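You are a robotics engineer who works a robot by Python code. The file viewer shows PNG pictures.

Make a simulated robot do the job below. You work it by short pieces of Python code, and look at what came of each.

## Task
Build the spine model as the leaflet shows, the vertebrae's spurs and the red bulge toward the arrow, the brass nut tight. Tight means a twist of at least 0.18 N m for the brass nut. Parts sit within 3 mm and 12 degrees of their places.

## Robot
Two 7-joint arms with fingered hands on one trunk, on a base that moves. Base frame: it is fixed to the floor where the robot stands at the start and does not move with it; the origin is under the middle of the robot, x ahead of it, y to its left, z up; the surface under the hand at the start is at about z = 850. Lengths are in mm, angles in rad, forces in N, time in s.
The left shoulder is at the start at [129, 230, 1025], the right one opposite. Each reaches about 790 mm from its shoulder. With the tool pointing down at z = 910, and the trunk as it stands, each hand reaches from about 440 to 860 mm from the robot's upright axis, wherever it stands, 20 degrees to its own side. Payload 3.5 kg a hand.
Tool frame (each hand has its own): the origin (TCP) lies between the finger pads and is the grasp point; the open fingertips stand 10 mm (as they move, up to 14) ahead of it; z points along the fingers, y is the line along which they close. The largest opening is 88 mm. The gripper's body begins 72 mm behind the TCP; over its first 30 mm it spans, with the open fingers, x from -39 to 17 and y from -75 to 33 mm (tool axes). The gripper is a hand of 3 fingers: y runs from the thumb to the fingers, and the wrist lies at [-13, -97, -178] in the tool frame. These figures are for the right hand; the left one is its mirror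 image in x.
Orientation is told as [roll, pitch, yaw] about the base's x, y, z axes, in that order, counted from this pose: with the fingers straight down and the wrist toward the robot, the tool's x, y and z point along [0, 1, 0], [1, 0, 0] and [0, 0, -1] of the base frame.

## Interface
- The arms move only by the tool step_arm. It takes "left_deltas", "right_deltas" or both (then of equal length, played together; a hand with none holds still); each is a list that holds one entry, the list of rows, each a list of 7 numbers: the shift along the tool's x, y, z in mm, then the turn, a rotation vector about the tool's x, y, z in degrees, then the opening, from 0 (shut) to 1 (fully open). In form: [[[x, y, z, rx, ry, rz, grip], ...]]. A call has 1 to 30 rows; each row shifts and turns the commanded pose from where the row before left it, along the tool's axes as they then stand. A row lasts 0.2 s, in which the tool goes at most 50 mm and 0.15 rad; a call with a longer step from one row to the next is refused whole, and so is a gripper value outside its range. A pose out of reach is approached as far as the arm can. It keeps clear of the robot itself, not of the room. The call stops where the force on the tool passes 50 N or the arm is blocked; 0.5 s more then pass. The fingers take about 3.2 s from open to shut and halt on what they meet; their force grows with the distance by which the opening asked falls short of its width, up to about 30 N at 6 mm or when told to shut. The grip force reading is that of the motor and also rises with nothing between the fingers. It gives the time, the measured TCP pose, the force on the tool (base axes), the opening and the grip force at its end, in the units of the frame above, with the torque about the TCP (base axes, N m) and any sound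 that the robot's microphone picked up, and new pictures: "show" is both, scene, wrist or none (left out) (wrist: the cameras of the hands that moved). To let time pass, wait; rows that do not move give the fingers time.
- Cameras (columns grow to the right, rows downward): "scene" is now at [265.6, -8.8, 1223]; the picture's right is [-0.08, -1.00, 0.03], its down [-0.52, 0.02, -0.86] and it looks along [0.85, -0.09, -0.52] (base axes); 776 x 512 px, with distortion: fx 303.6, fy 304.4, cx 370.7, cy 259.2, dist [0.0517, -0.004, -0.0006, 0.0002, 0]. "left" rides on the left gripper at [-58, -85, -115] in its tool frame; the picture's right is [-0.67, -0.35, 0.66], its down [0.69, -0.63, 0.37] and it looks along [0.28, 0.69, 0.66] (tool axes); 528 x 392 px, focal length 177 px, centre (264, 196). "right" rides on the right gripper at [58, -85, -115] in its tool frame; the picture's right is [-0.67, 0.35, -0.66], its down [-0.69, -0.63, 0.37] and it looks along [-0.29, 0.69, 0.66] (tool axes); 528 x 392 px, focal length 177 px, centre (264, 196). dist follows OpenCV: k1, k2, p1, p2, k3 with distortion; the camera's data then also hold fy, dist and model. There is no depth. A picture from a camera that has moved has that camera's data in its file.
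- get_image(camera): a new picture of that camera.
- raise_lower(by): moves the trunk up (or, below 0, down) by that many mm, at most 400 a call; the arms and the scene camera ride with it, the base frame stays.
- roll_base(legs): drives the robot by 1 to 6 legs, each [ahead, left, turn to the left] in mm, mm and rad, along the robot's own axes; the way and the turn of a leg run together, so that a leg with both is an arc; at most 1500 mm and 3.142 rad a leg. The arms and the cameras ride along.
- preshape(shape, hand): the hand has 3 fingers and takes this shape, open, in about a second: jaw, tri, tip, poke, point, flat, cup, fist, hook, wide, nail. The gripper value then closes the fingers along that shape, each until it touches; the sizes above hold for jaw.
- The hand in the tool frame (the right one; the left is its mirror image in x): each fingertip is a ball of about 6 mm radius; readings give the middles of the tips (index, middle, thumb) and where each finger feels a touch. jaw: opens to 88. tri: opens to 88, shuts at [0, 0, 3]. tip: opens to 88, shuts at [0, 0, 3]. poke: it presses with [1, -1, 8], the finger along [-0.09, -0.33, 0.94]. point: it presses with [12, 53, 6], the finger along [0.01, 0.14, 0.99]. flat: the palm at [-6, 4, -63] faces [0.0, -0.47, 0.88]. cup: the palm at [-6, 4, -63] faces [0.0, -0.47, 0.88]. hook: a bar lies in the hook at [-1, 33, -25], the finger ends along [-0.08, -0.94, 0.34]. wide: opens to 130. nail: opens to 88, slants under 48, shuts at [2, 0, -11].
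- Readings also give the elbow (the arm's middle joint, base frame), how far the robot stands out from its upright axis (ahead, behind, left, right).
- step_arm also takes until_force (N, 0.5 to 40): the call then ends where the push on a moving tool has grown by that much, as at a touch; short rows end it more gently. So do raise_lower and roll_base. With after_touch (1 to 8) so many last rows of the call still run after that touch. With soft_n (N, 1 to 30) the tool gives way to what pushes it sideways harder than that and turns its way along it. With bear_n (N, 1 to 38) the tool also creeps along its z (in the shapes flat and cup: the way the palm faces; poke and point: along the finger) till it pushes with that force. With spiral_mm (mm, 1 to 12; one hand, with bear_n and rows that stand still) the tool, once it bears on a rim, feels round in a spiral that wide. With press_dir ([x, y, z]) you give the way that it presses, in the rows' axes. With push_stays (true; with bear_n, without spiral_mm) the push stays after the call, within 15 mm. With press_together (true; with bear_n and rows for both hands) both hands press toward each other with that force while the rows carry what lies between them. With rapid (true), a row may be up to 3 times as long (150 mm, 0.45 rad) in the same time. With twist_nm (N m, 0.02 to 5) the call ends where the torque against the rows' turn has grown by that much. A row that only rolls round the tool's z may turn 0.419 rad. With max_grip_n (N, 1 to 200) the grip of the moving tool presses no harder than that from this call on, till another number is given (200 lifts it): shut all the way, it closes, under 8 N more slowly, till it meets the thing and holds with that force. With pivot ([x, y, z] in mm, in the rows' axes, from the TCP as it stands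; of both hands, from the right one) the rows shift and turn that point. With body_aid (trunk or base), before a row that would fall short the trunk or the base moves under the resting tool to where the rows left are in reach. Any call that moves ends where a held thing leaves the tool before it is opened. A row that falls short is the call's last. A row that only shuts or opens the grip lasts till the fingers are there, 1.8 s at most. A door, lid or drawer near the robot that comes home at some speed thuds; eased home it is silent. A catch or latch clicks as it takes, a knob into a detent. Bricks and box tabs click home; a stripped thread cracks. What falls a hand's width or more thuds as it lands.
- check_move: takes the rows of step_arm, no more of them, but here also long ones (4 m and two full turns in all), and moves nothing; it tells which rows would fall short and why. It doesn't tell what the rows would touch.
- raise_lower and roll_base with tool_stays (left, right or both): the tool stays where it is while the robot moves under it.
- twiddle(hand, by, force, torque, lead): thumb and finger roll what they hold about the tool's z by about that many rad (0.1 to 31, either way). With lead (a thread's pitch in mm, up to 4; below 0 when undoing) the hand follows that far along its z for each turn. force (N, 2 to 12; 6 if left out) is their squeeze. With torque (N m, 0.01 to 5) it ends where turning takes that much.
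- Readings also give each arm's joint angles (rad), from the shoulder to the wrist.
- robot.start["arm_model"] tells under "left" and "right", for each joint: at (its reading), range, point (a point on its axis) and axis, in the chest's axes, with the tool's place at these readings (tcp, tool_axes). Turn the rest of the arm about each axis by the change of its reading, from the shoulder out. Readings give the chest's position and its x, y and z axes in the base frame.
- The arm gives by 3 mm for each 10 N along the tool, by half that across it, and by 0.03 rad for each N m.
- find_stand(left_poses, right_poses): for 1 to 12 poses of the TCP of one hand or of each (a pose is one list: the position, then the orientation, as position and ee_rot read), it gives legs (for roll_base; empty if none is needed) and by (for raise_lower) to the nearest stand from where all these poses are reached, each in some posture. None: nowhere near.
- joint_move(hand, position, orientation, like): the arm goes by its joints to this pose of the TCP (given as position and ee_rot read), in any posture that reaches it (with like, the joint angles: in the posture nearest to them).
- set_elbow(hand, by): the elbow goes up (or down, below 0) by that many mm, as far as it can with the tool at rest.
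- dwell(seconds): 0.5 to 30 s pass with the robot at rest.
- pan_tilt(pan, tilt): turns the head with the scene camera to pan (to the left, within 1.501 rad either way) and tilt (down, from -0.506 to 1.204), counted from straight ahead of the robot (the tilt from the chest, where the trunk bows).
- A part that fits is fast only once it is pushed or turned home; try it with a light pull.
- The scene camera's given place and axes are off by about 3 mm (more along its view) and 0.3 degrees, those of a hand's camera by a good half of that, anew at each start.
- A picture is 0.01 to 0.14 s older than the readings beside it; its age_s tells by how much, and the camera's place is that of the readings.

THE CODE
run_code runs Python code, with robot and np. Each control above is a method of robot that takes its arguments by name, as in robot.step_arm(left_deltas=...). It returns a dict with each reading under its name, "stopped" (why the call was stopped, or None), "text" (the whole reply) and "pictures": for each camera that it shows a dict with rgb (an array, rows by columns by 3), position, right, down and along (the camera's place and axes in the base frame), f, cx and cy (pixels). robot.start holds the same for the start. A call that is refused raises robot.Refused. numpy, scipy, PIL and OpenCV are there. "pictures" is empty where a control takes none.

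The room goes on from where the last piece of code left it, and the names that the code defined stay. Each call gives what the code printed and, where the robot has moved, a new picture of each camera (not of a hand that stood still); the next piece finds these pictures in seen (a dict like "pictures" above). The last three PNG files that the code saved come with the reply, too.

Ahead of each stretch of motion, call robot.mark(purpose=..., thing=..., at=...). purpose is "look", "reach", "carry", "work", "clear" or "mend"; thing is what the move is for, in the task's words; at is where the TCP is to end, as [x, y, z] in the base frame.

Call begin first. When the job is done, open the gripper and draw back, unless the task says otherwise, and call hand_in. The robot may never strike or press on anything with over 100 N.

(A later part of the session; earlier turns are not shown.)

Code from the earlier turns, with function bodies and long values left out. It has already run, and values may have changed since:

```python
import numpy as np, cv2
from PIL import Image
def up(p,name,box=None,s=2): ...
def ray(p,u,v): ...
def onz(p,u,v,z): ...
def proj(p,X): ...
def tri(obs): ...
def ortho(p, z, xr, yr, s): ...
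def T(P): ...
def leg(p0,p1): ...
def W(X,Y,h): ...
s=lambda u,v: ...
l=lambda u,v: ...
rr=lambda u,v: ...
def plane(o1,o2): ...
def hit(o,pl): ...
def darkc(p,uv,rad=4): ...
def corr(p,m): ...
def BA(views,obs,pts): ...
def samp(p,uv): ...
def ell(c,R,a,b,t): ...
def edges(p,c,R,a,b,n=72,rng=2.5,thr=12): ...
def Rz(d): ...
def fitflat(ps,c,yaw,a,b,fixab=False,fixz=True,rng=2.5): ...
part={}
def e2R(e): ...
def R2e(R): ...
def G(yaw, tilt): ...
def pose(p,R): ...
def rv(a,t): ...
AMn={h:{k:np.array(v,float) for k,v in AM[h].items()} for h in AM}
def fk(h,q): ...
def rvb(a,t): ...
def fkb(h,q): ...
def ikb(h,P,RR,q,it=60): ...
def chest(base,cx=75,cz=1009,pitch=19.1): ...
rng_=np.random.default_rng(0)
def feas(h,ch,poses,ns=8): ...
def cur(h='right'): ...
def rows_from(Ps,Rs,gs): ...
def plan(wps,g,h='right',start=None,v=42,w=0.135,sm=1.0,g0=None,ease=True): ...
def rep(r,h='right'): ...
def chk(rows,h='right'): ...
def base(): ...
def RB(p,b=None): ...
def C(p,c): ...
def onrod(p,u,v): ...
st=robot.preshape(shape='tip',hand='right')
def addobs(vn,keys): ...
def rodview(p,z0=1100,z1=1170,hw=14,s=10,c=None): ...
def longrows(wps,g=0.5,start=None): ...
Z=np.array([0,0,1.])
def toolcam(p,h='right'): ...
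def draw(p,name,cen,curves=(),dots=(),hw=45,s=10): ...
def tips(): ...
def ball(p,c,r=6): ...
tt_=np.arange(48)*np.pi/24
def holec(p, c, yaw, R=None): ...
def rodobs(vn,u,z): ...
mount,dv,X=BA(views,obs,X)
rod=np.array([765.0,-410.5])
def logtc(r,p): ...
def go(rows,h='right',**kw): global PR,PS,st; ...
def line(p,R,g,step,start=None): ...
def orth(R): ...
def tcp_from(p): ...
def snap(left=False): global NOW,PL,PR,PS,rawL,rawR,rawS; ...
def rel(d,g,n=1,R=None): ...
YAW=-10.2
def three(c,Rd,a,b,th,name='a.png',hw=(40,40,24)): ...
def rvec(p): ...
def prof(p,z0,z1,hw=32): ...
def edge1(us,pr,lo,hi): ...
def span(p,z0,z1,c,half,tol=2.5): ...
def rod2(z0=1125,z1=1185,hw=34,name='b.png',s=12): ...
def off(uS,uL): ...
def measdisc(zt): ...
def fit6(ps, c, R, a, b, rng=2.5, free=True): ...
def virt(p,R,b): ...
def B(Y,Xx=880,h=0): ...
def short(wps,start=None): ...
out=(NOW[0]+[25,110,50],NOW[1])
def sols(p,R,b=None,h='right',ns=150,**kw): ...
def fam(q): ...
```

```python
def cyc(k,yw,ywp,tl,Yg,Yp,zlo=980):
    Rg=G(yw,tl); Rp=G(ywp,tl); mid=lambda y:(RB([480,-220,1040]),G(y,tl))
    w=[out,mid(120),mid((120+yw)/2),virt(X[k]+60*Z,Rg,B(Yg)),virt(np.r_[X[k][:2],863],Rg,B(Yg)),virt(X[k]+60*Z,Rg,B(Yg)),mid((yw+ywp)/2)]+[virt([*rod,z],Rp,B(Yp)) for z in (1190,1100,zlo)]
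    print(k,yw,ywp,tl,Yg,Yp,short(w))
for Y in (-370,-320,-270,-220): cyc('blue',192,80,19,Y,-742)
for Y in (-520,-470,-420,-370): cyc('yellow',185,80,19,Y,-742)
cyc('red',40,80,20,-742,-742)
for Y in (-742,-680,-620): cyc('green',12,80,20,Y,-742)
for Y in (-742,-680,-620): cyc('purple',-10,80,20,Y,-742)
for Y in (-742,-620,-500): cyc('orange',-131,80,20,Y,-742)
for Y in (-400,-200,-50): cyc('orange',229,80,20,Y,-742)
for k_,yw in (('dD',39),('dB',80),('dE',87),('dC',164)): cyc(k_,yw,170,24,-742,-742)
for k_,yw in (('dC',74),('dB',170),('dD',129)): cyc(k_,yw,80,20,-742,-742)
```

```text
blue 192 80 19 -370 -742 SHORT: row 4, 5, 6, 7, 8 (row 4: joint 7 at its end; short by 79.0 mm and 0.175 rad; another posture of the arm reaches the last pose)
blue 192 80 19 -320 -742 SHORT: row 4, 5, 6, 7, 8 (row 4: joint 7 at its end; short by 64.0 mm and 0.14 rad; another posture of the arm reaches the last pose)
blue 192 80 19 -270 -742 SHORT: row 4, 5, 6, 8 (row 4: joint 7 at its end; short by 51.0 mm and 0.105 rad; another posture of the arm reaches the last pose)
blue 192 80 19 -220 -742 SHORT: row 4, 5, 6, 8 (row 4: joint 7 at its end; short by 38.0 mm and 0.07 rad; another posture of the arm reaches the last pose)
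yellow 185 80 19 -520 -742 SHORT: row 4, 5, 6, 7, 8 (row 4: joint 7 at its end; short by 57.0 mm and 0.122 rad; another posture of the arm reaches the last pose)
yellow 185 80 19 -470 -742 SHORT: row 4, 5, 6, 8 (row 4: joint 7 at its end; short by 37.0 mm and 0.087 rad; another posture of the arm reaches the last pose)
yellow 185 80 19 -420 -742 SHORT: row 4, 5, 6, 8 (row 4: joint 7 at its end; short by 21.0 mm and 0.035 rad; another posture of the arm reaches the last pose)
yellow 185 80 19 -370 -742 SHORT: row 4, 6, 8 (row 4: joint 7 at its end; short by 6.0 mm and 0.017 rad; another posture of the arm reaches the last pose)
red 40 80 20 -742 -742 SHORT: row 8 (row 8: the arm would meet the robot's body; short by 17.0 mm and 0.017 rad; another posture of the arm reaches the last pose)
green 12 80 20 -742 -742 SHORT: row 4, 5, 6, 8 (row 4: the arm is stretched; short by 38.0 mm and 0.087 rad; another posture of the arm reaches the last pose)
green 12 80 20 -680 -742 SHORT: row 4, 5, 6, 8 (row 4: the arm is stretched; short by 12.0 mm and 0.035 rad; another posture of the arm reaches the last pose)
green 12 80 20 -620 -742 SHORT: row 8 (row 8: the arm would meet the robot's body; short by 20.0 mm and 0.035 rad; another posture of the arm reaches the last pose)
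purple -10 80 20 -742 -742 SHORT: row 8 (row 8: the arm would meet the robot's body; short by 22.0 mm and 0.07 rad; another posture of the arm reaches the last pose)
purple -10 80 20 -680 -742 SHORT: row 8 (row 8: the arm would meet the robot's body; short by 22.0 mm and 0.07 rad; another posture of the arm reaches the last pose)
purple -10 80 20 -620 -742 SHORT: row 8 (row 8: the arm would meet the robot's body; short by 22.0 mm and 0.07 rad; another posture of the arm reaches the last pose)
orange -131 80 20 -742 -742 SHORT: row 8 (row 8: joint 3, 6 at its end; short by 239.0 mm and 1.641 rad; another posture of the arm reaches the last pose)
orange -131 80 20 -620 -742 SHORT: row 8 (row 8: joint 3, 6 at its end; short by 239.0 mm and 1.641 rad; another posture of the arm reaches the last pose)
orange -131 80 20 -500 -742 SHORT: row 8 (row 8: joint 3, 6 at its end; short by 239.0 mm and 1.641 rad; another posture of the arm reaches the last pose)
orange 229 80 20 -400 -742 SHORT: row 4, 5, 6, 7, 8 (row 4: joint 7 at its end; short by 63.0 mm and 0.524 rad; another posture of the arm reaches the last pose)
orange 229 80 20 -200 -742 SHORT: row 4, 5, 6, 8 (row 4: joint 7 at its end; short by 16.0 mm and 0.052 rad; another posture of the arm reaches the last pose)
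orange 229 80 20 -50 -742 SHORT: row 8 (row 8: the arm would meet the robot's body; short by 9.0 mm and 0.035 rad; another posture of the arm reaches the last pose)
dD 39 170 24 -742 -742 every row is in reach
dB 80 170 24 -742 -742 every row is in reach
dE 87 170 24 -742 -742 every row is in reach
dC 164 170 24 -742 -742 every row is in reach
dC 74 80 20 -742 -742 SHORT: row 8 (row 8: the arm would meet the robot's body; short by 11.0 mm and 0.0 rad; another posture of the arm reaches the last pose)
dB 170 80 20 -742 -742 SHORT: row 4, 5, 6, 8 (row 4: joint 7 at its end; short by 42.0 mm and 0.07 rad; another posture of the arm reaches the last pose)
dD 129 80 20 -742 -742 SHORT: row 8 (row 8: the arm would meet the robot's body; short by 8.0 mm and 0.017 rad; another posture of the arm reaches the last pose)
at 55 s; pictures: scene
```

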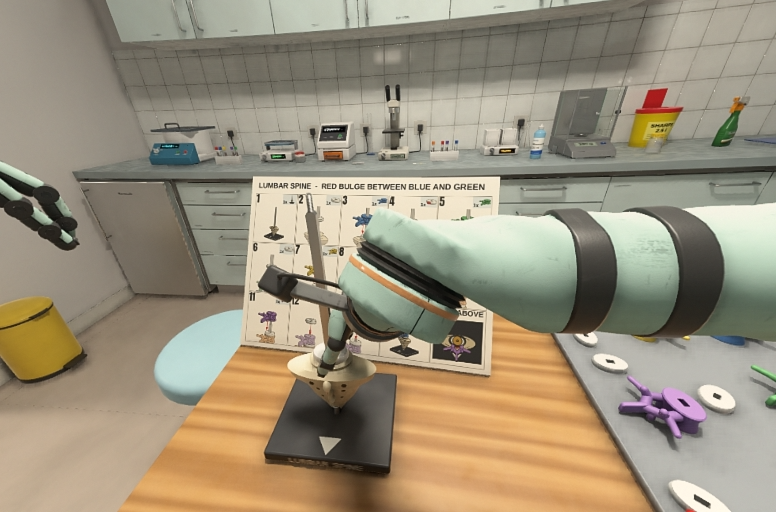

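```python
def fkw(q,b=None,**kw):
    c,Rc=chest(b or base(),**kw); p,R,ax,pt=fk('right',q); return c+Rc@p,Rc@R,c+pt@Rc.T
for Y in (-450,-400):
    q=sols(np.r_[X['blue'][:2],868],G(192,22),B(Y),ns=400); q=q[(q[:,5]<0)&(q[:,4]<0.5)&(q[:,2]<.5)]; q=q[np.argsort(q[:,2])]
    print(Y)
    for x in q[::max(1,len(q)//8)]: print(x,'elbow z',fkw(x,B(Y))[2][3][2].round())
for tl in (20,26):
  for Y,Xx,hh in ((-780,880,0),(-820,880,0),(-780,910,0),(-720,890,12),(-680,900,20)):
    Rp=G(80,tl); print(tl,Y,Xx,hh,short([out,(RB([480,-220,1040]),G(120,tl))]+[virt([*rod,z],Rp,B(Y,Xx,hh)) for z in (1195,1180,1100,980)]))
```

```text
-450
[ 2.02  0.85 -2.51  0.49 -2.5  -1.26 -0.38] elbow z 1063.0
[ 2.    0.87 -2.4   0.49 -2.61 -1.25 -0.36] elbow z 1061.0
[ 1.99  0.88 -2.33  0.49 -2.69 -1.25 -0.34] elbow z 1059.0
[ 1.98  0.89 -2.27  0.5  -2.75 -1.25 -0.32] elbow z 1058.0
[ 1.98  0.89 -2.25  0.5  -2.77 -1.25 -0.32] elbow z 1057.0
[ 1.97  0.9  -2.22  0.5  -2.8  -1.25 -0.31] elbow z 1056.0
[ 1.97  0.9  -2.22  0.5  -2.81 -1.25 -0.31] elbow z 1056.0
[ 1.97  0.9  -2.21  0.5  -2.81 -1.25 -0.31] elbow z 1056.0
[ 1.97  0.9  -2.21  0.5  -2.81 -1.25 -0.31] elbow z 1056.0
[ 1.97  0.9  -2.21  0.5  -2.81 -1.25 -0.31] elbow z 1056.0
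-400
[ 2.12  0.84 -2.52  0.7  -2.59 -1.07 -0.4 ] elbow z 1090.0
[ 2.12  0.85 -2.48  0.7  -2.63 -1.06 -0.39] elbow z 1089.0
[ 2.11  0.86 -2.44  0.7  -2.68 -1.06 -0.38] elbow z 1088.0
[ 2.1   0.86 -2.41  0.7  -2.71 -1.06 -0.37] elbow z 1087.0
[ 2.09  0.87 -2.38  0.7  -2.75 -1.05 -0.35] elbow z 1086.0
[ 2.09  0.88 -2.36  0.7  -2.78 -1.05 -0.34] elbow z 1085.0
[ 2.08  0.88 -2.34  0.71 -2.79 -1.05 -0.34] elbow z 1084.0
[ 2.08  0.88 -2.33  0.71 -2.8  -1.05 -0.33] elbow z 1084.0
[ 2.08  0.88 -2.33  0.71 -2.81 -1.05 -0.33] elbow z 1084.0
[ 2.08  0.88 -2.33  0.71 -2.81 -1.05 -0.33] elbow z 1084.0
20 -780 880 0 every row is in reach
20 -820 880 0 every row is in reach
20 -780 910 0 every row is in reach
20 -720 890 12 SHORT: row 3 (row 3: joint 1, 6 at its end; short by 7.0 mm and 0.035 rad; another posture of the arm reaches the last pose)
20 -680 900 20 SHORT: row 3 (row 3: joint 1, 6 at its end; short by 14.0 mm and 0.07 rad; another posture of the arm reaches the last pose)
26 -780 880 0 every row is in reach
26 -820 880 0 every row is in reach
26 -780 910 0 every row is in reach
26 -720 890 12 every row is in reach
26 -680 900 20 SHORT: row 3 (row 3: joint 1, 6 at its end; short by 8.0 mm and 0.052 rad; another posture of the arm reaches the last pose)
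at 55 s; pictures: scene
```

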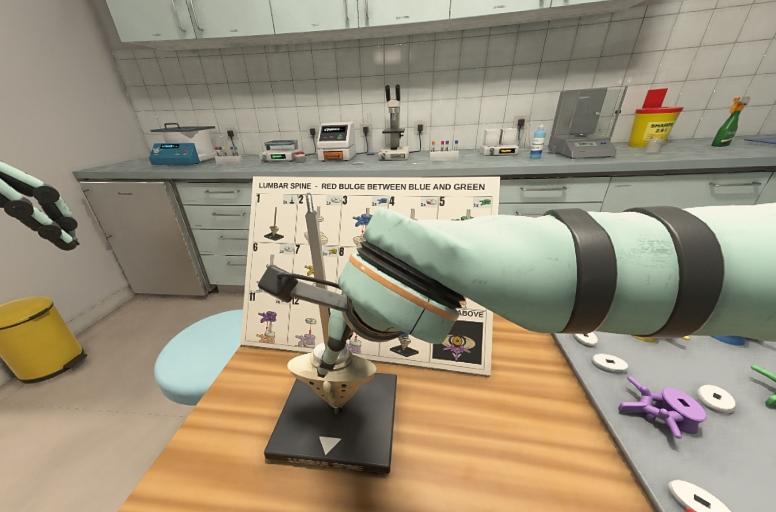

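```python
def near(p,R,q0,b=None):
    q=sols(p,R,b,ns=400)
    if not len(q): return None
    return q[np.linalg.norm(q-q0,axis=1).argmin()]
def simj(q0,q1,b=None,n=7):
    for t in np.linspace(0,1,n):
        p,R,pt=fkw(q0+(q1-q0)*t,b); print('  ',T(p).round(),p[2].round(),'z axis',R[:,2],'elbow z',pt[3][2].round(),'wrist z',pt[6][2].round())
bB=B(-420); qB=np.array([2.1,.86,-2.38,.7,-2.7,-1.06,-.37]); qA=np.array(st['right_joint angles'])
for tl in (24,):
    for z in (868,900,950): print(tl,z,near(np.r_[X['blue'][:2],z],G(192,tl),qB,bB))
q0=near(RB([560,-170,1020],bB),G(170,25),qA,bB); q1=near(np.r_[X['blue'][:2],925],G(192,24),qB,bB); q2=near([*rod,1200],G(80,24),qA,B(-780))
print(q0,q1,q2); simj(q0,q1,bB); print(); simj(q1,q2,bB)
```

```text
24 868 [ 2.03  0.87 -2.36  0.59 -2.68 -1.18 -0.34]
24 900 [ 2.08  0.87 -2.37  0.56 -2.67 -1.24 -0.27]
24 950 [ 2.12  0.85 -2.34  0.44 -2.68 -1.4  -0.14]
[ 2.09  1.53 -1.32  2.   -1.82  1.21 -2.29] [ 2.11  0.87 -2.37  0.52 -2.67 -1.31 -0.21] None
   [ 318. -257.] 1020.0 z axis [-0.07 -0.42 -0.91] elbow z 1124.0 wrist z 1136.0
   [ 202. -245.] 1031.0 z axis [-0.37 -0.51 -0.78] elbow z 1121.0 wrist z 1115.0
   [ 122. -225.] 1037.0 z axis [-0.56 -0.54 -0.63] elbow z 1116.0 wrist z 1089.0
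   [  81. -215.] 1030.0 z axis [-0.59 -0.59 -0.55] elbow z 1110.0 wrist z 1064.0
   [  75. -212.] 1004.0 z axis [-0.47 -0.64 -0.6 ] elbow z 1104.0 wrist z 1045.0
   [  94. -198.] 962.0 z axis [-0.23 -0.6  -0.77] elbow z 1097.0 wrist z 1035.0
   [ 127. -158.] 925.0 z axis [ 0.08 -0.4  -0.91] elbow z 1090.0 wrist z 1042.0

Traceback (most recent call last):
  File "code39", line 13, in <module>
    print(q0,q1,q2); simj(q0,q1,bB); print(); simj(q1,q2,bB)
                                              ~~~~^^^^^^^^^^
  File "code39", line 8, in simj
    p,R,pt=fkw(q0+(q1-q0)*t,b); print('  ',T(p).round(),p[2].round(),'z axis',R[:,2],'elbow z',pt[3][2].round(),'wrist z',pt[6][2].round())
                   ~~^~~
TypeError: unsupported operand type(s) for -: 'NoneType' and 'float'
at 55 s; pictures: none, as the robot has not moved
```

```python
lat=Rz(YAW)@[0,1,0]; fwd=Rz(YAW)@[1,0,0]   # lat: to the robot's right; fwd: the arrow's way
tg=RB([560,-170,1020])
robot.mark(purpose="clear",thing="the first white disc",at=list(map(float,tg)))
go(plan([(NOW[0]+lat*60+25*Z,NOW[1]),(tg,G(170,25))],.78,start=NOW),show='none')
robot.mark(purpose="reach",thing="the blue vertebra",at=[656.4,205.6,867])
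bB=B(-380)
st=robot.roll_base(legs=[leg(base(),bB)]); print(T(base()),base(),st['stopped'])
st=robot.preshape(shape='jaw',hand='right')
ph=np.r_[X['blue'][:2],920]; q1=near(ph,G(192,24),qB); print(st['right_joint angles'],q1); simj(np.array(st['right_joint angles']),q1)
```

```text
time_s: 57.1 | right_position: [786.9, -125.5, 1021.5] | right_ee_rot: [0.439, 0.001, 2.972] | right_ft_force: [-0.2, 0.0, -0.5] | right_ft_torque: [-0.02, 0.01, 0.01] | right_grip_width: 66.3 | right_grip_force: 0.2 | right_fingertips: [[0.0, 39.8, 3.7], [-7.5, -3.2, -40.6], [0.1, -41.4, 1.9]]
[ 877.97 -382.03] (1350.0, -158.9, 2.961) None
[2.04, 1.52, -1.243, 1.983, -1.84, 1.248, -2.318] [ 2.19  0.87 -2.41  0.7  -2.72 -1.14 -0.24]
   [ 314. -220.] 1025.0 z axis [-0.07 -0.42 -0.91] elbow z 1119.0 wrist z 1141.0
   [ 207. -217.] 1030.0 z axis [-0.35 -0.5  -0.79] elbow z 1117.0 wrist z 1117.0
   [ 131. -208.] 1030.0 z axis [-0.53 -0.54 -0.66] elbow z 1115.0 wrist z 1089.0
   [  91. -206.] 1021.0 z axis [-0.56 -0.59 -0.58] elbow z 1114.0 wrist z 1062.0
   [  83. -209.] 995.0 z axis [-0.45 -0.64 -0.63] elbow z 1112.0 wrist z 1042.0
   [  99. -199.] 955.0 z axis [-0.21 -0.6  -0.77] elbow z 1111.0 wrist z 1031.0
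   [ 127. -158.] 920.0 z axis [ 0.08 -0.4  -0.91] elbow z 1111.0 wrist z 1037.0
at 61 s; pictures: scene, right, left
```

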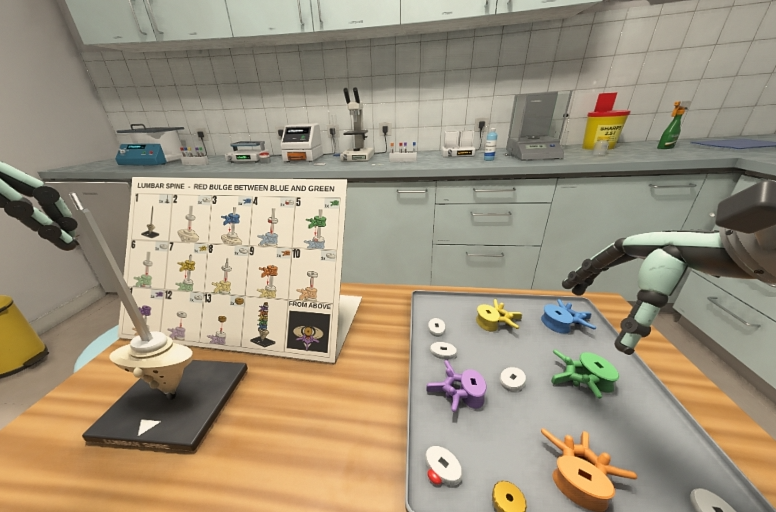

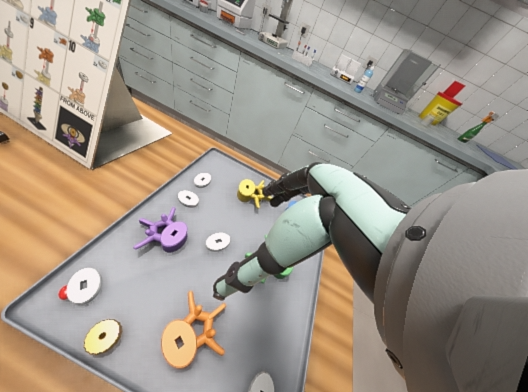

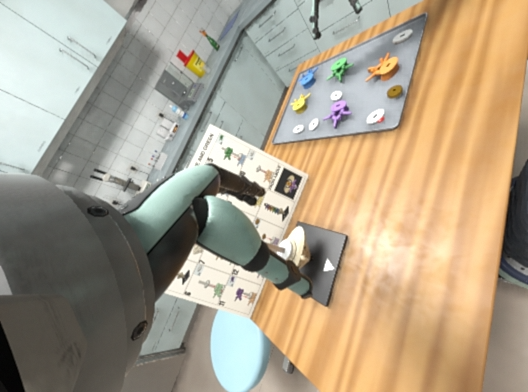

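```python
S6,R6=seen['scene'],seen['right']
for k_ in ('blue','yellow','green','purple','orange','red','dB','dC','dD'):
    print(k_,fitflat([C(S6,'S')],X[k_],*part[k_][3:])[0],holec(C(S6,'S'),X[k_],part[k_][3])[0]-X[k_])
st=robot.joint_move(hand='right',position=list(map(float,ph)),orientation=list(map(float,R2e(G(192,24)))),like=list(map(float,q1))); rep(st); print(st['right_joint angles'])
snap(); k='blue'; h=holec(PR,X[k],12); f=fitflat([PR],h[0],12,26,18.4); print(NOW[0],h,f)
draw(PR,'a.png',h[0],[ell(f[0][:3],Rz(f[0][3]),*f[0][4:],tt_)],[h[0]],hw=60,s=8);
```

```text
blue [658.13 204.89 877.52   2.98  26.76  19.03] [0.41 0.53 0.  ]
yellow [645.91  88.87 877.57   1.13  24.79  17.56] [0.13 0.51 0.  ]
green [774.45 191.16 877.38   5.64  24.16  18.54] [0.01 0.55 0.  ]
purple [793.19  11.11 877.47 -12.04  22.07  15.26] [0.24 0.21 0.  ]
orange [908.93  81.1  877.54  57.73  22.97  16.15] [0.14 0.49 0.  ]
red [882.3  -51.76 860.24  42.4   20.54  14.88] [0.03 0.28 0.  ]
dB [653.    -4.96 860.56 -11.15  20.91  14.74] [0.09 0.68 0.  ]
dC [710.94  -7.68 860.51  73.11  20.31  15.21] [0.44 1.05 0.  ]
dD [773.03  77.08 860.38 -51.42  20.59  14.89] [0.34 0.49 0.  ]
time_s: 63.9 | right_position: [655.7, 205.7, 919.4] | right_ee_rot: [0.419, -0.002, -2.936] | right_ft_force: [-0.5, -0.1, -0.1] | right_ft_torque: [0.01, 0.01, -0.01] | right_grip_width: 86.0 | right_grip_force: 0.2 | right_fingertips: [[5.3, 49.0, 2.1], [-8.5, 50.4, 4.2], [-0.3, -50.5, 1.8]]
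[2.208, 0.859, -2.447, 0.696, -2.679, -1.141, -0.244]
[656.4  206.42 919.45] (array([657.19, 206.12, 877.52]), np.float64(-4.317718145417267), array([9.54, 5.81])) (array([656.97, 206.13, 877.52,   7.75,  24.86,  17.93]), 49, np.float64(0.140403821753642))
at 64 s; pictures: scene, right, a.png
```

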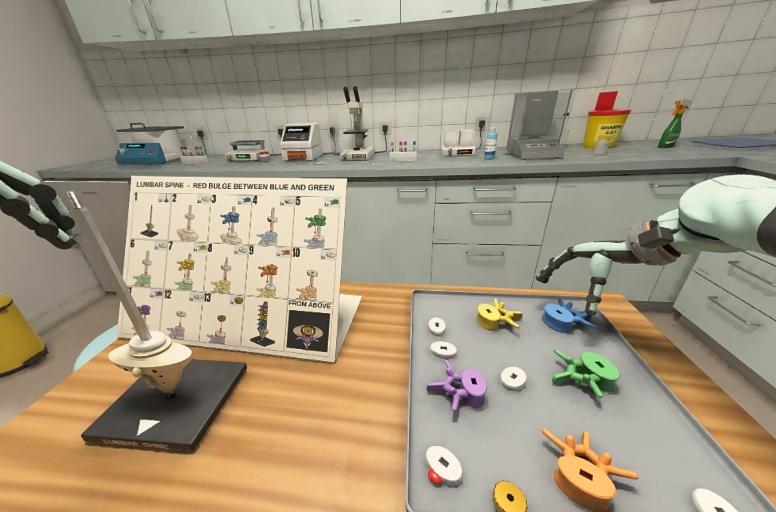

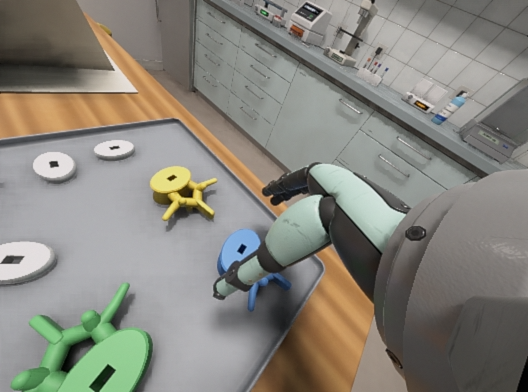

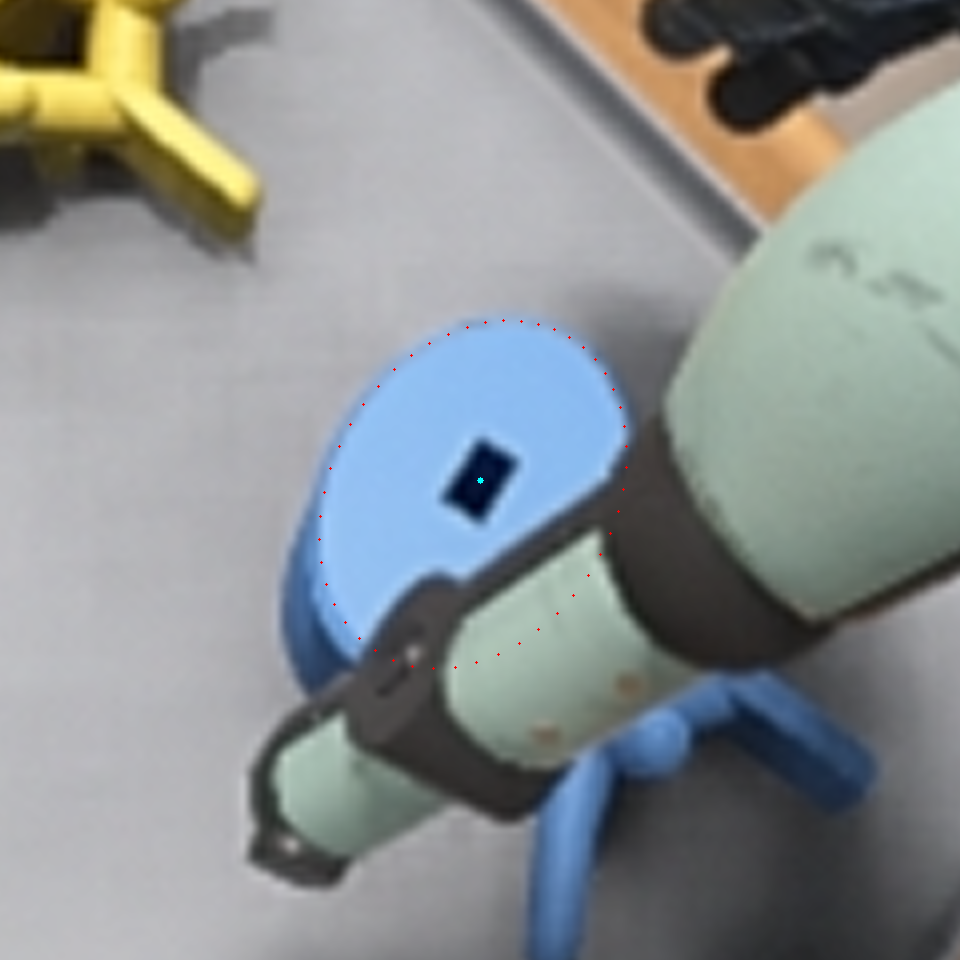

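```python
Rg=G(187.7,24); pg=np.r_[657.1,206.1,868.5]
rw=plan([(pg+24*Z,Rg)],.8,start=NOW,v=10,ease=False)+line(pg,Rg,.8,6,start=(pg+24*Z,Rg))
t=robot.check_move(right_deltas=[rw])['text']; print(t)
if 'short' not in t:
    go(rw,until_force=5); snap(); h=holec(PR,X[k],7.7); print(NOW[0],R2e(NOW[1]),h,NOW[1].T@(h[0]-NOW[0]))
    draw(PR,'a.png',h[0],[ell(h[0],Rz(7.7),25,18,tt_)],[h[0]],hw=60,s=8);
```

```text
every row is in reach
right fingertips at the last pose, as now bent (base frame): [[609.0, 193.0, 869.0], [607.0, 205.0, 862.0], [707.0, 212.0, 868.0]]
time_s: 66.4 | right_position: [658.5, 202.8, 869.2] | right_ee_rot: [0.415, 0.006, -3.004] | right_ft_force: [0.5, -0.1, 0.1] | right_ft_torque: [0.05, -0.01, -0.02] | right_grip_width: 70.1 | right_grip_force: 0.1 | right_fingertips: [[4.9, 40.7, 2.3], [-8.8, 41.9, 2.7], [0.3, -42.5, 3.3]]
[658.91 204.56 869.17] [ 0.42  0.01 -3.01] (array([657.42, 206.34, 877.52]), np.float64(-0.16465563600470534), array([9.67, 5.93])) [ 1.59  1.19 -8.44]
at 66 s; pictures: scene, right, a.png
```

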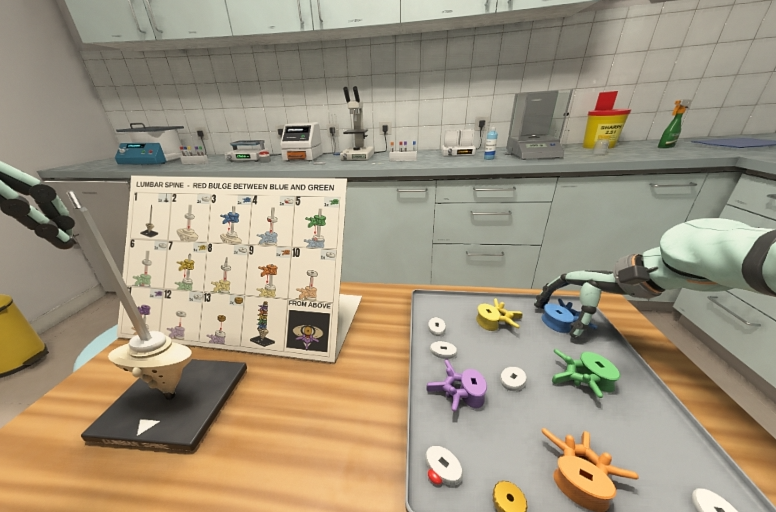

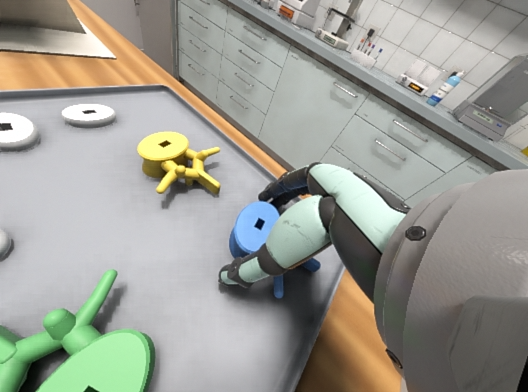

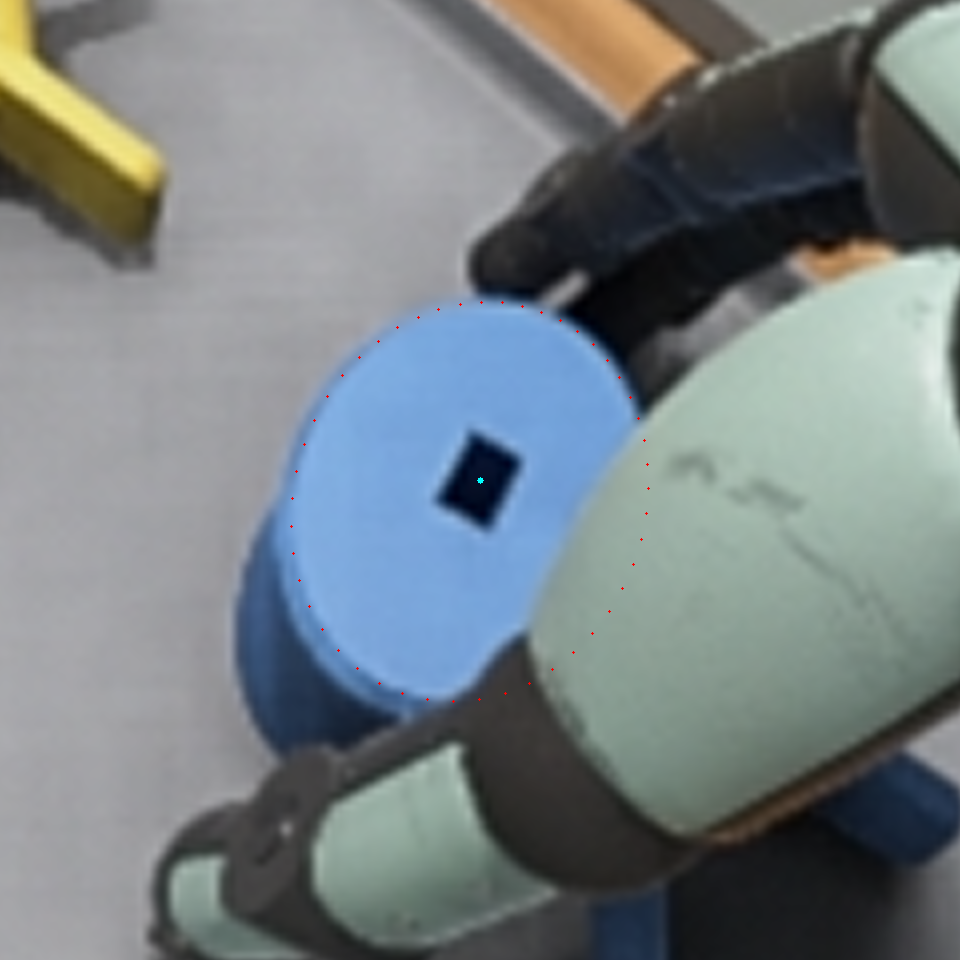

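```python
go(rel([-1.4,1.7,-.7],0,1)+[[0,0,0,0,0,0,0.]],max_grip_n=9); snap(); h=holec(PR,X[k],7.7); print(NOW[0],h,NOW[1].T@(h[0]-NOW[0]))
a=draw(PR,None,h[0],[ell(h[0],Rz(7.7),25,18,tt_)],[h[0]],hw=45,s=8)
N0=NOW; ct=NOW[1].T@(h[0]-NOW[0]); Rt=NOW[1].T@Rz(7.7+h[1])
if st['right_grip_force']>3 and st['right_grip_width']>35:
    robot.mark(purpose="carry",thing="the blue vertebra",at=[765,-410.5,980])
    go(rel([0,0,6],0,2)+rel([4,0,44],0,3)); snap(); c=NOW[0]+NOW[1]@ct; h=holec(PR,c,0,NOW[1]@Rt); print(NOW[0],h,NOW[1].T@(h[0]-NOW[0]),st['right_joint angles'])
    Image.fromarray(np.hstack([a,draw(PR,None,c,[ell(c,NOW[1]@Rt,25,18,tt_)],[c],hw=45,s=8)])).save('a.png')
    draw(PS,'b.png',c,[ell(c,NOW[1]@Rt,25,18,tt_)],[c],hw=45,s=8)
```

```text
time_s: 67.3 | right_position: [656.8, 206.7, 869.1] | right_ee_rot: [0.415, 0.006, -3.002] | right_ft_force: [-0.2, 0.0, -0.3] | right_ft_torque: [0.01, -0.04, 0.0] | right_grip_width: 52.4 | right_grip_force: 0.0 | right_fingertips: [[4.3, 29.4, 2.3], [-8.9, 30.1, 3.1], [0.0, -34.0, 2.5]]
[656.98 206.42 869.54] (array([656.56, 205.38, 877.52]), np.float64(-1.8536566277866622), array([9.76, 5.93])) [ 4.1   0.52 -6.92]
at 67 s; pictures: scene, right
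```

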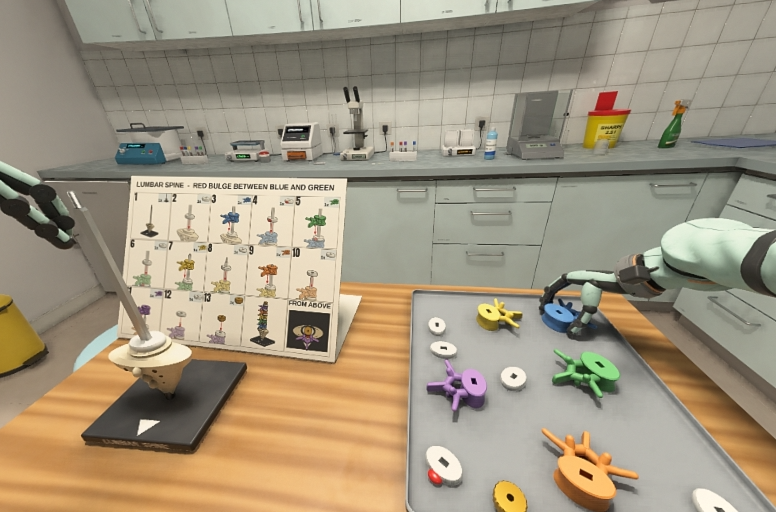

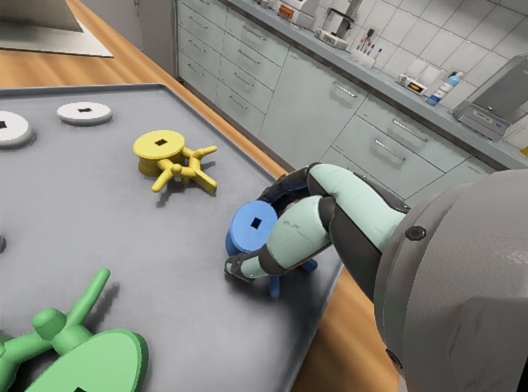

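```python
go([[0,0,0,0,0,0,0.]]*3); snap(); h=holec(PR,X[k],7.7); print(NOW[0],h,NOW[1].T@(h[0]-NOW[0]))
a=draw(PR,'a.png',h[0],[ell(h[0],Rz(7.7),25,18,tt_)],[h[0]],hw=45,s=8)
N0=NOW; ct=NOW[1].T@(h[0]-NOW[0]); Rt=NOW[1].T@Rz(7.7+h[1])
if st['right_grip_force']>3 and st['right_grip_width']>35:
    robot.mark(purpose="carry",thing="the blue vertebra",at=[765,-410.5,980])
    go(rel([0,0,6],0,2)+rel([4,0,44],0,3)); snap(); c=NOW[0]+NOW[1]@ct; h=holec(PR,c,0,NOW[1]@Rt); print(NOW[0],h,NOW[1].T@(h[0]-NOW[0]),st['right_joint angles'])
    Image.fromarray(np.hstack([a,draw(PR,None,c,[ell(c,NOW[1]@Rt,25,18,tt_)],[c],hw=45,s=8)])).save('a.png')
    draw(PS,'b.png',c,[ell(c,NOW[1]@Rt,25,18,tt_)],[c],hw=45,s=8)
```

```text
time_s: 68.1 | right_position: [656.7, 206.9, 868.8] | right_ee_rot: [0.415, 0.006, -3.004] | right_ft_force: [-0.1, -0.9, 0.0] | right_mean force: [0.51, -0.19, -0.13] | right_ft_torque: [-0.01, 0.0, 0.01] | right_grip_width: 44.7 | right_grip_force: 9.1 | right_fingertips: [[5.6, 26.6, 3.3], [-9.8, 26.8, 3.0], [-0.2, -30.5, 3.3]] | right_touch: [[4.5, 22.8, 2.2], [-9.1, 23.6, 3.0], [0.2, -26.9, 1.3]]
[656.99 206.45 869.29] (array([657.21, 205.79, 877.52]), np.float64(-0.6689580576250757), array([9.79, 5.91])) [ 3.94 -0.17 -7.26]
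time_s: 69.6 | right_position: [658.5, 205.7, 918.8] | right_ee_rot: [0.415, 0.006, -3.004] | right_ft_force: [-0.3, 0.5, -1.8] | right_ft_torque: [-0.02, -0.01, -0.02] | right_grip_width: 44.3 | right_grip_force: 8.8 | right_fingertips: [[5.2, 26.5, 3.5], [-10.0, 25.7, 3.0], [-0.2, -30.5, 3.3]] | right_touch: [[4.1, 22.7, 3.2], [-8.8, 22.1, 4.1], [-0.9, -27.4, 1.6]]
[659.26 206.69 918.88] (array([659.83, 206.73, 927.11]), np.float64(1.478306500442647), array([9.87, 5.88])) [ 3.36 -0.62 -7.51] [2.271, 0.887, -2.503, 0.82, -2.714, -1.018, -0.237]
at 70 s; pictures: scene, right, a.png, b.png
```

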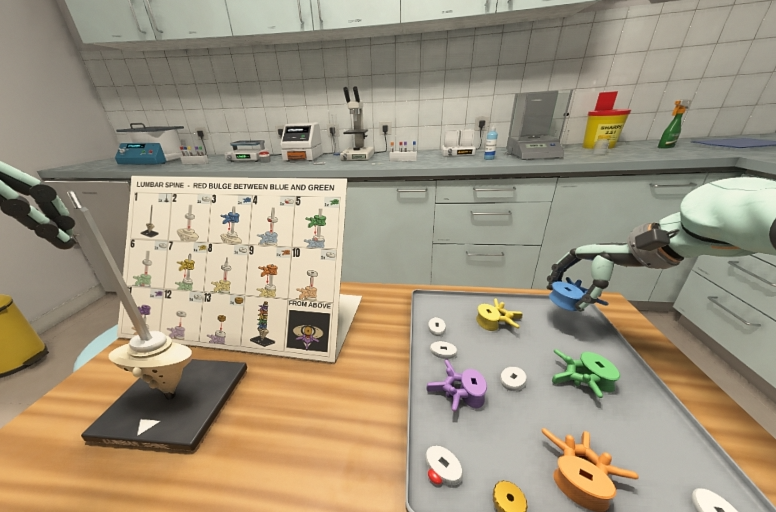

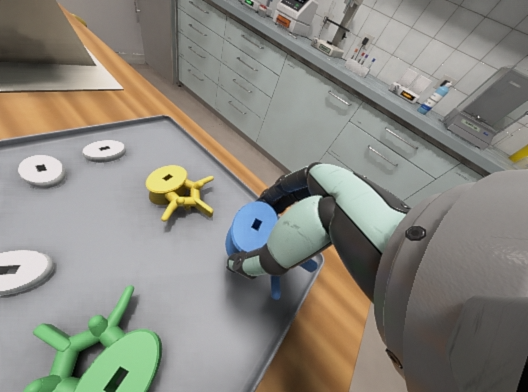

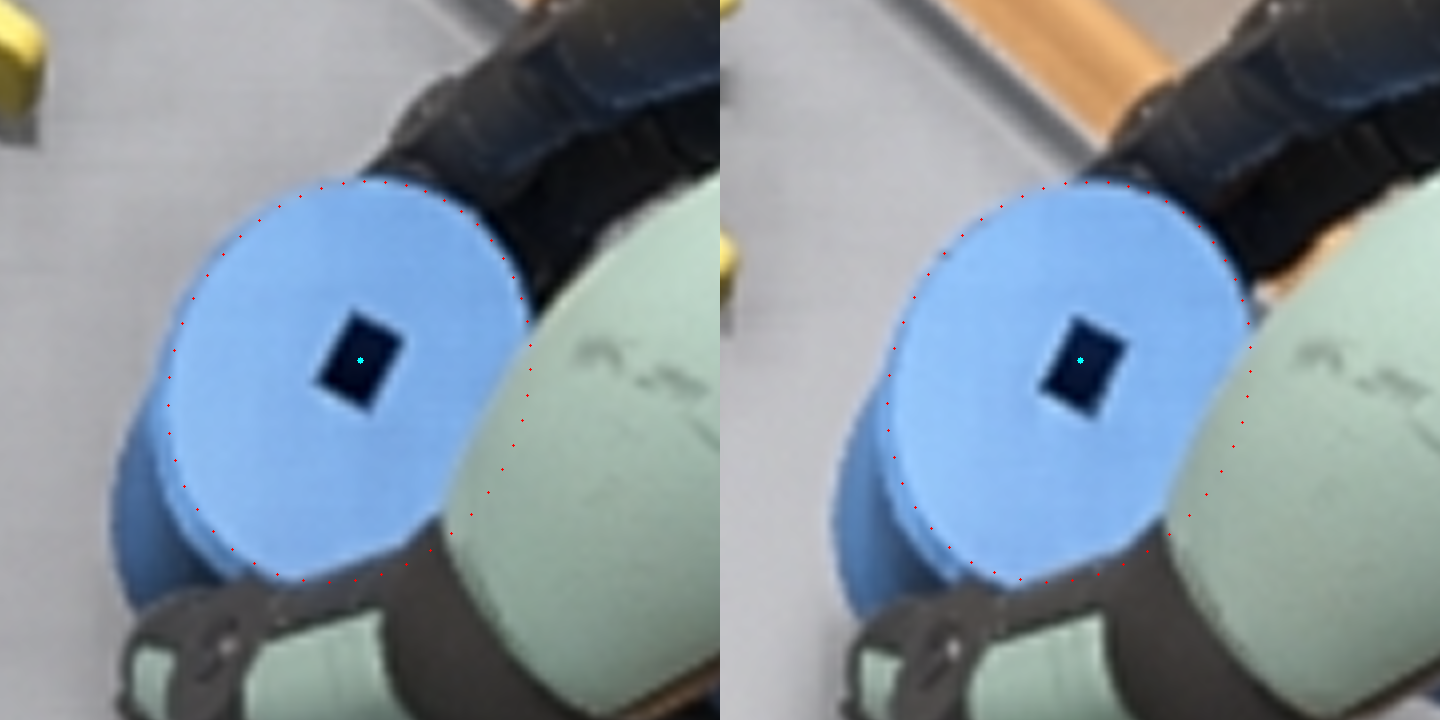

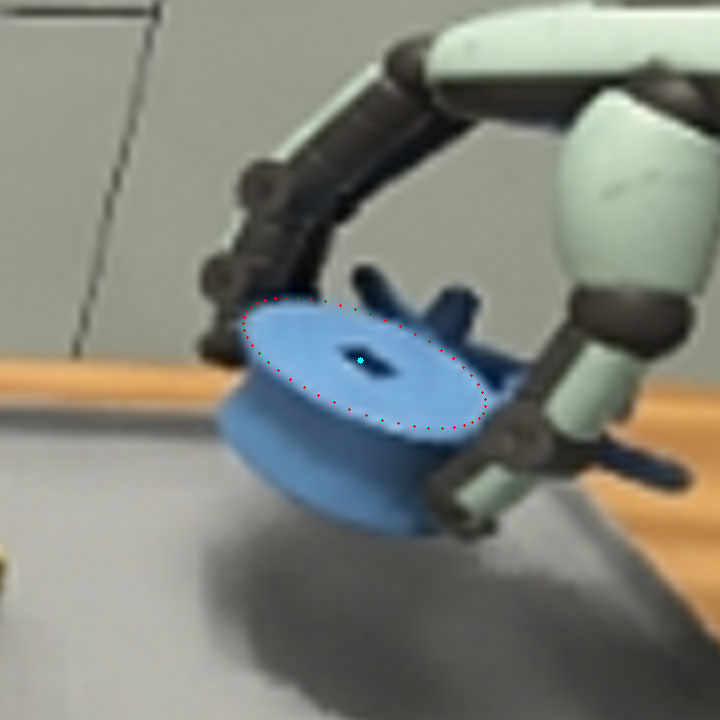

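```python
ct=np.array([3.4,-.6,-7.5]); Rt=N0[1].T@Rz(7.9)
pc=RB([545,-150,1185]); Rc_=G(100,24); q2=near(pc,Rc_,np.array([2.7,1.2,-1.8,1.6,-2.4,2.2,-1.8])); print(q2); simj(np.array(st['right_joint angles']),q2,n=9)
```

```text
[ 2.87  1.   -1.79  1.56 -2.31  2.35 -1.77]
   [ 129. -157.] 926.0 z axis [ 0.06 -0.4  -0.92] elbow z 1131.0 wrist z 1043.0
   [  79. -200.] 1003.0 z axis [-0.3  -0.47 -0.83] elbow z 1152.0 wrist z 1087.0
   [  51. -218.] 1082.0 z axis [-0.58 -0.45 -0.68] elbow z 1172.0 wrist z 1133.0
   [  45. -218.] 1149.0 z axis [-0.76 -0.35 -0.54] elbow z 1191.0 wrist z 1176.0
   [  62. -208.] 1192.0 z axis [-0.85 -0.2  -0.49] elbow z 1210.0 wrist z 1213.0
   [ 100. -201.] 1211.0 z axis [-0.84 -0.07 -0.53] elbow z 1227.0 wrist z 1244.0
   [ 158. -204.] 1210.0 z axis [-0.76  0.   -0.65] elbow z 1243.0 wrist z 1268.0
   [ 236. -217.] 1199.0 z axis [-0.61 -0.   -0.79] elbow z 1257.0 wrist z 1287.0
   [ 331. -239.] 1185.0 z axis [-0.4  -0.07 -0.91] elbow z 1270.0 wrist z 1302.0
at 70 s; pictures: none, as the robot has not moved
```

```python
st=robot.joint_move(hand='right',position=list(map(float,pc)),orientation=list(map(float,R2e(Rc_))),like=list(map(float,q2))); rep(st); print(st['right_joint angles'])
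if st['right_grip_width']>35 and not st['stopped']:
    bP=B(-785,885)
    st=robot.roll_base(legs=[leg(base(),bP)]); print(T(base()),base(),st['stopped']); snap(True)
    c=NOW[0]+NOW[1]@ct; h=holec(PR,c,0,NOW[1]@Rt); print(NOW[0],h,NOW[1].T@(h[0]-NOW[0]))
    Rp=Rz(YAW-90)@Rt.T; pp=np.r_[rod,1192]-Rp@ct; print(pp,R2e(Rp))
    rw=plan([(pp+lat*30+6*Z,Rp),(pp,Rp)],0,start=NOW,v=25); chk(rw)
```

```text
Traceback (most recent call last):
  File "code46", line 2, in <module>
    st=robot.joint_move(hand='right',position=list(map(float,pc)),orientation=list(map(float,R2e(Rc_))),like=list(map(float,q2))); rep(st); print(st['right_joint angles'])
Refused: it found no way there; nothing moved
at 70 s; pictures: scene
```

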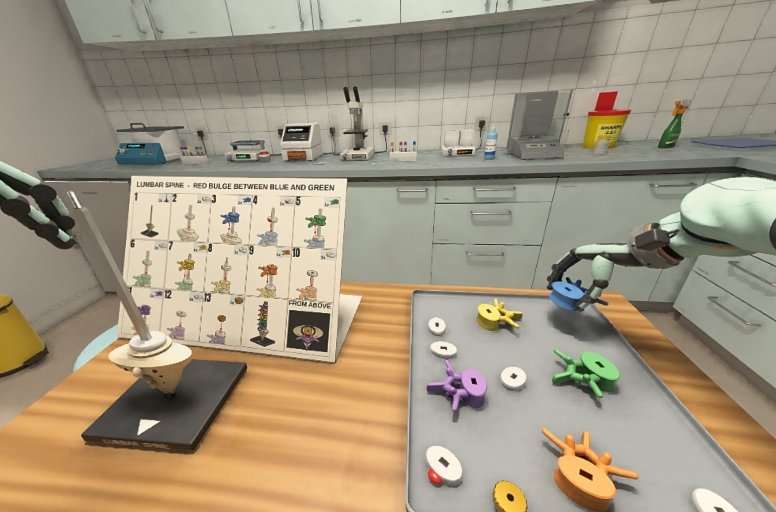

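```python
def bulge(q0,q1):
    P=np.array([fkw(q0+(q1-q0)*t)[0] for t in np.linspace(0,1,21)]); d=P[-1]-P[0]; d/=np.linalg.norm(d); D=P-P[0]
    return np.linalg.norm(D-np.outer(D@d,d),axis=1).max().round(),P[:,2].min().round()
q0=np.array(st['right_joint angles']); print(bulge(q0,q2))
pc=RB([650,-170,1170]); Rc_=G(115,27); q2=near(pc,Rc_,np.array([2.6,1.0,-1.8,1.2,-2.4,1.9,-1.8])); print(q2,bulge(q0,q2))
print(T(pc),'leaflet face X at z 1100:',114+ (1112-1100)*.56)
```

```text
(np.float64(217.0), np.float64(926.0))
[ 2.63  1.03 -1.69  1.34 -2.24  1.91 -1.87] (np.float64(171.0), np.float64(926.0))
[ 225.83 -220.77] leaflet face X at z 1100: 120.72
at 70 s; pictures: none, as the robot has not moved
```

```python
def jm(p,R,q):
    global st
    st=robot.joint_move(hand='right',position=list(map(float,p)),orientation=list(map(float,R2e(R))),like=list(map(float,q))); rep(st); print(st['right_joint angles'])
jm(pc,Rc_,q2)
if st['right_grip_width']>35 and not st['stopped']:
    bP=B(-785,885)
    st=robot.roll_base(legs=[leg(base(),bP)]); print(T(base()),base(),st['stopped']); snap(True)
    c=NOW[0]+NOW[1]@ct; h=holec(PR,c,0,NOW[1]@Rt); print(NOW[0],h,NOW[1].T@(h[0]-NOW[0]))
    Rp=Rz(YAW-90)@Rt.T; pp=np.r_[rod,1192]-Rp@ct; print(pp,R2e(Rp))
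    rw=plan([(pp+lat*30+6*Z,Rp),(pp,Rp)],0,start=NOW,v=25); chk(rw)
```

```text
Traceback (most recent call last):
  File "code48", line 5, in <module>
    jm(pc,Rc_,q2)
    ~~^^^^^^^^^^^
  File "code48", line 4, in jm
    st=robot.joint_move(hand='right',position=list(map(float,p)),orientation=list(map(float,R2e(R))),like=list(map(float,q))); rep(st); print(st['right_joint angles'])
Refused: it found no way there; nothing moved
at 70 s; pictures: scene
```

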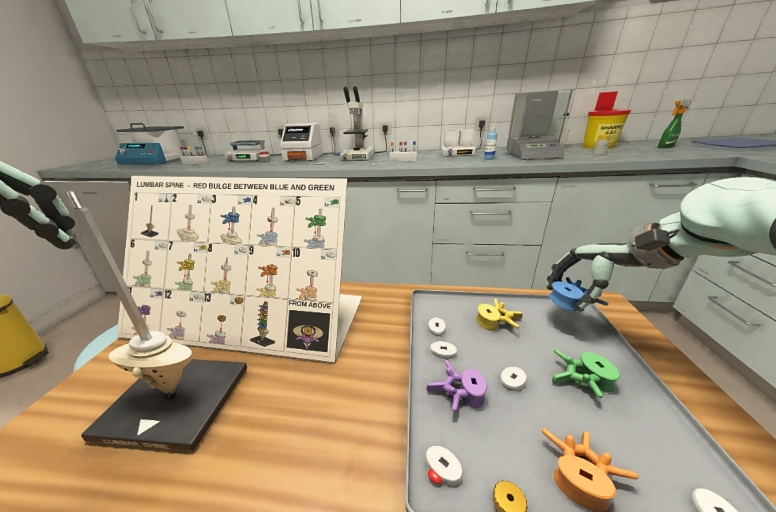

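```python
def jpath(q0,q1,n,start=None):
    start=start or NOW; F=[fkw(q0+(q1-q0)*t) for t in np.linspace(0,1,n+1)]
    dp=start[0]-F[0][0]; dR=start[1]@F[0][1].T
    return [(f[0]+dp,orth(dR@f[1])) for f in F[1:]]
Rp=Rz(YAW-90)@Rt.T; pp=np.r_[rod,1192]-Rp@ct; bP=B(-785,885)
for qe in (q2,np.array([2.87,1.,-1.79,1.56,-2.31,2.35,-1.77])):
    w=jpath(q0,qe,20); print(short(w+[virt(pp,Rp,bP)],start=NOW))
```

```text
every row is in reach
every row is in reach
at 70 s; pictures: scene
```

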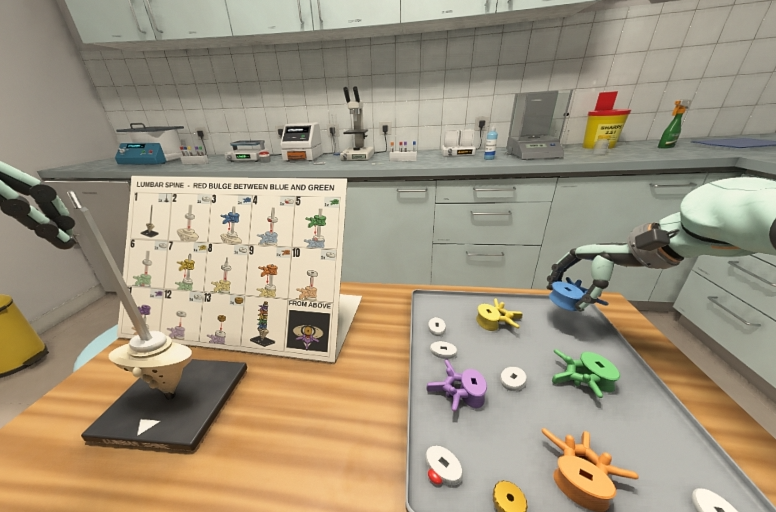

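```python
qC=np.array([2.87,1.,-1.79,1.56,-2.31,2.35,-1.77])
rw=plan(jpath(q0,qC,24),0,start=NOW,sm=0,v=36,w=.13); print(len(rw))
t=robot.check_move(right_deltas=[rw])['text']; print(t)
if 'short' not in t: go(rw); print(st['right_joint angles'])
```

```text
20
every row is in reach
right fingertips at the last pose, as now bent (base frame): [[833.0, 109.0, 1178.0], [847.0, 112.0, 1171.0], [848.0, 54.0, 1175.0]]
time_s: 74.8 | right_position: [842.1, 81.9, 1178.4] | right_ee_rot: [0.417, -0.005, 1.759] | right_ft_force: [1.1, 0.0, -0.7] | right_ft_torque: [0.01, 0.02, 0.02] | right_grip_width: 43.6 | right_grip_force: 9.1 | right_fingertips: [[5.2, 26.5, 3.5], [-8.9, 25.4, 4.0], [-0.2, -30.5, 3.3]] | right_touch: [[4.0, 22.4, 3.0], [-7.8, 22.1, 4.4], [-0.4, -28.1, 1.7]]
[2.896, 1.0, -1.834, 1.576, -2.251, 2.297, -1.726]
at 75 s; pictures: scene, right
```

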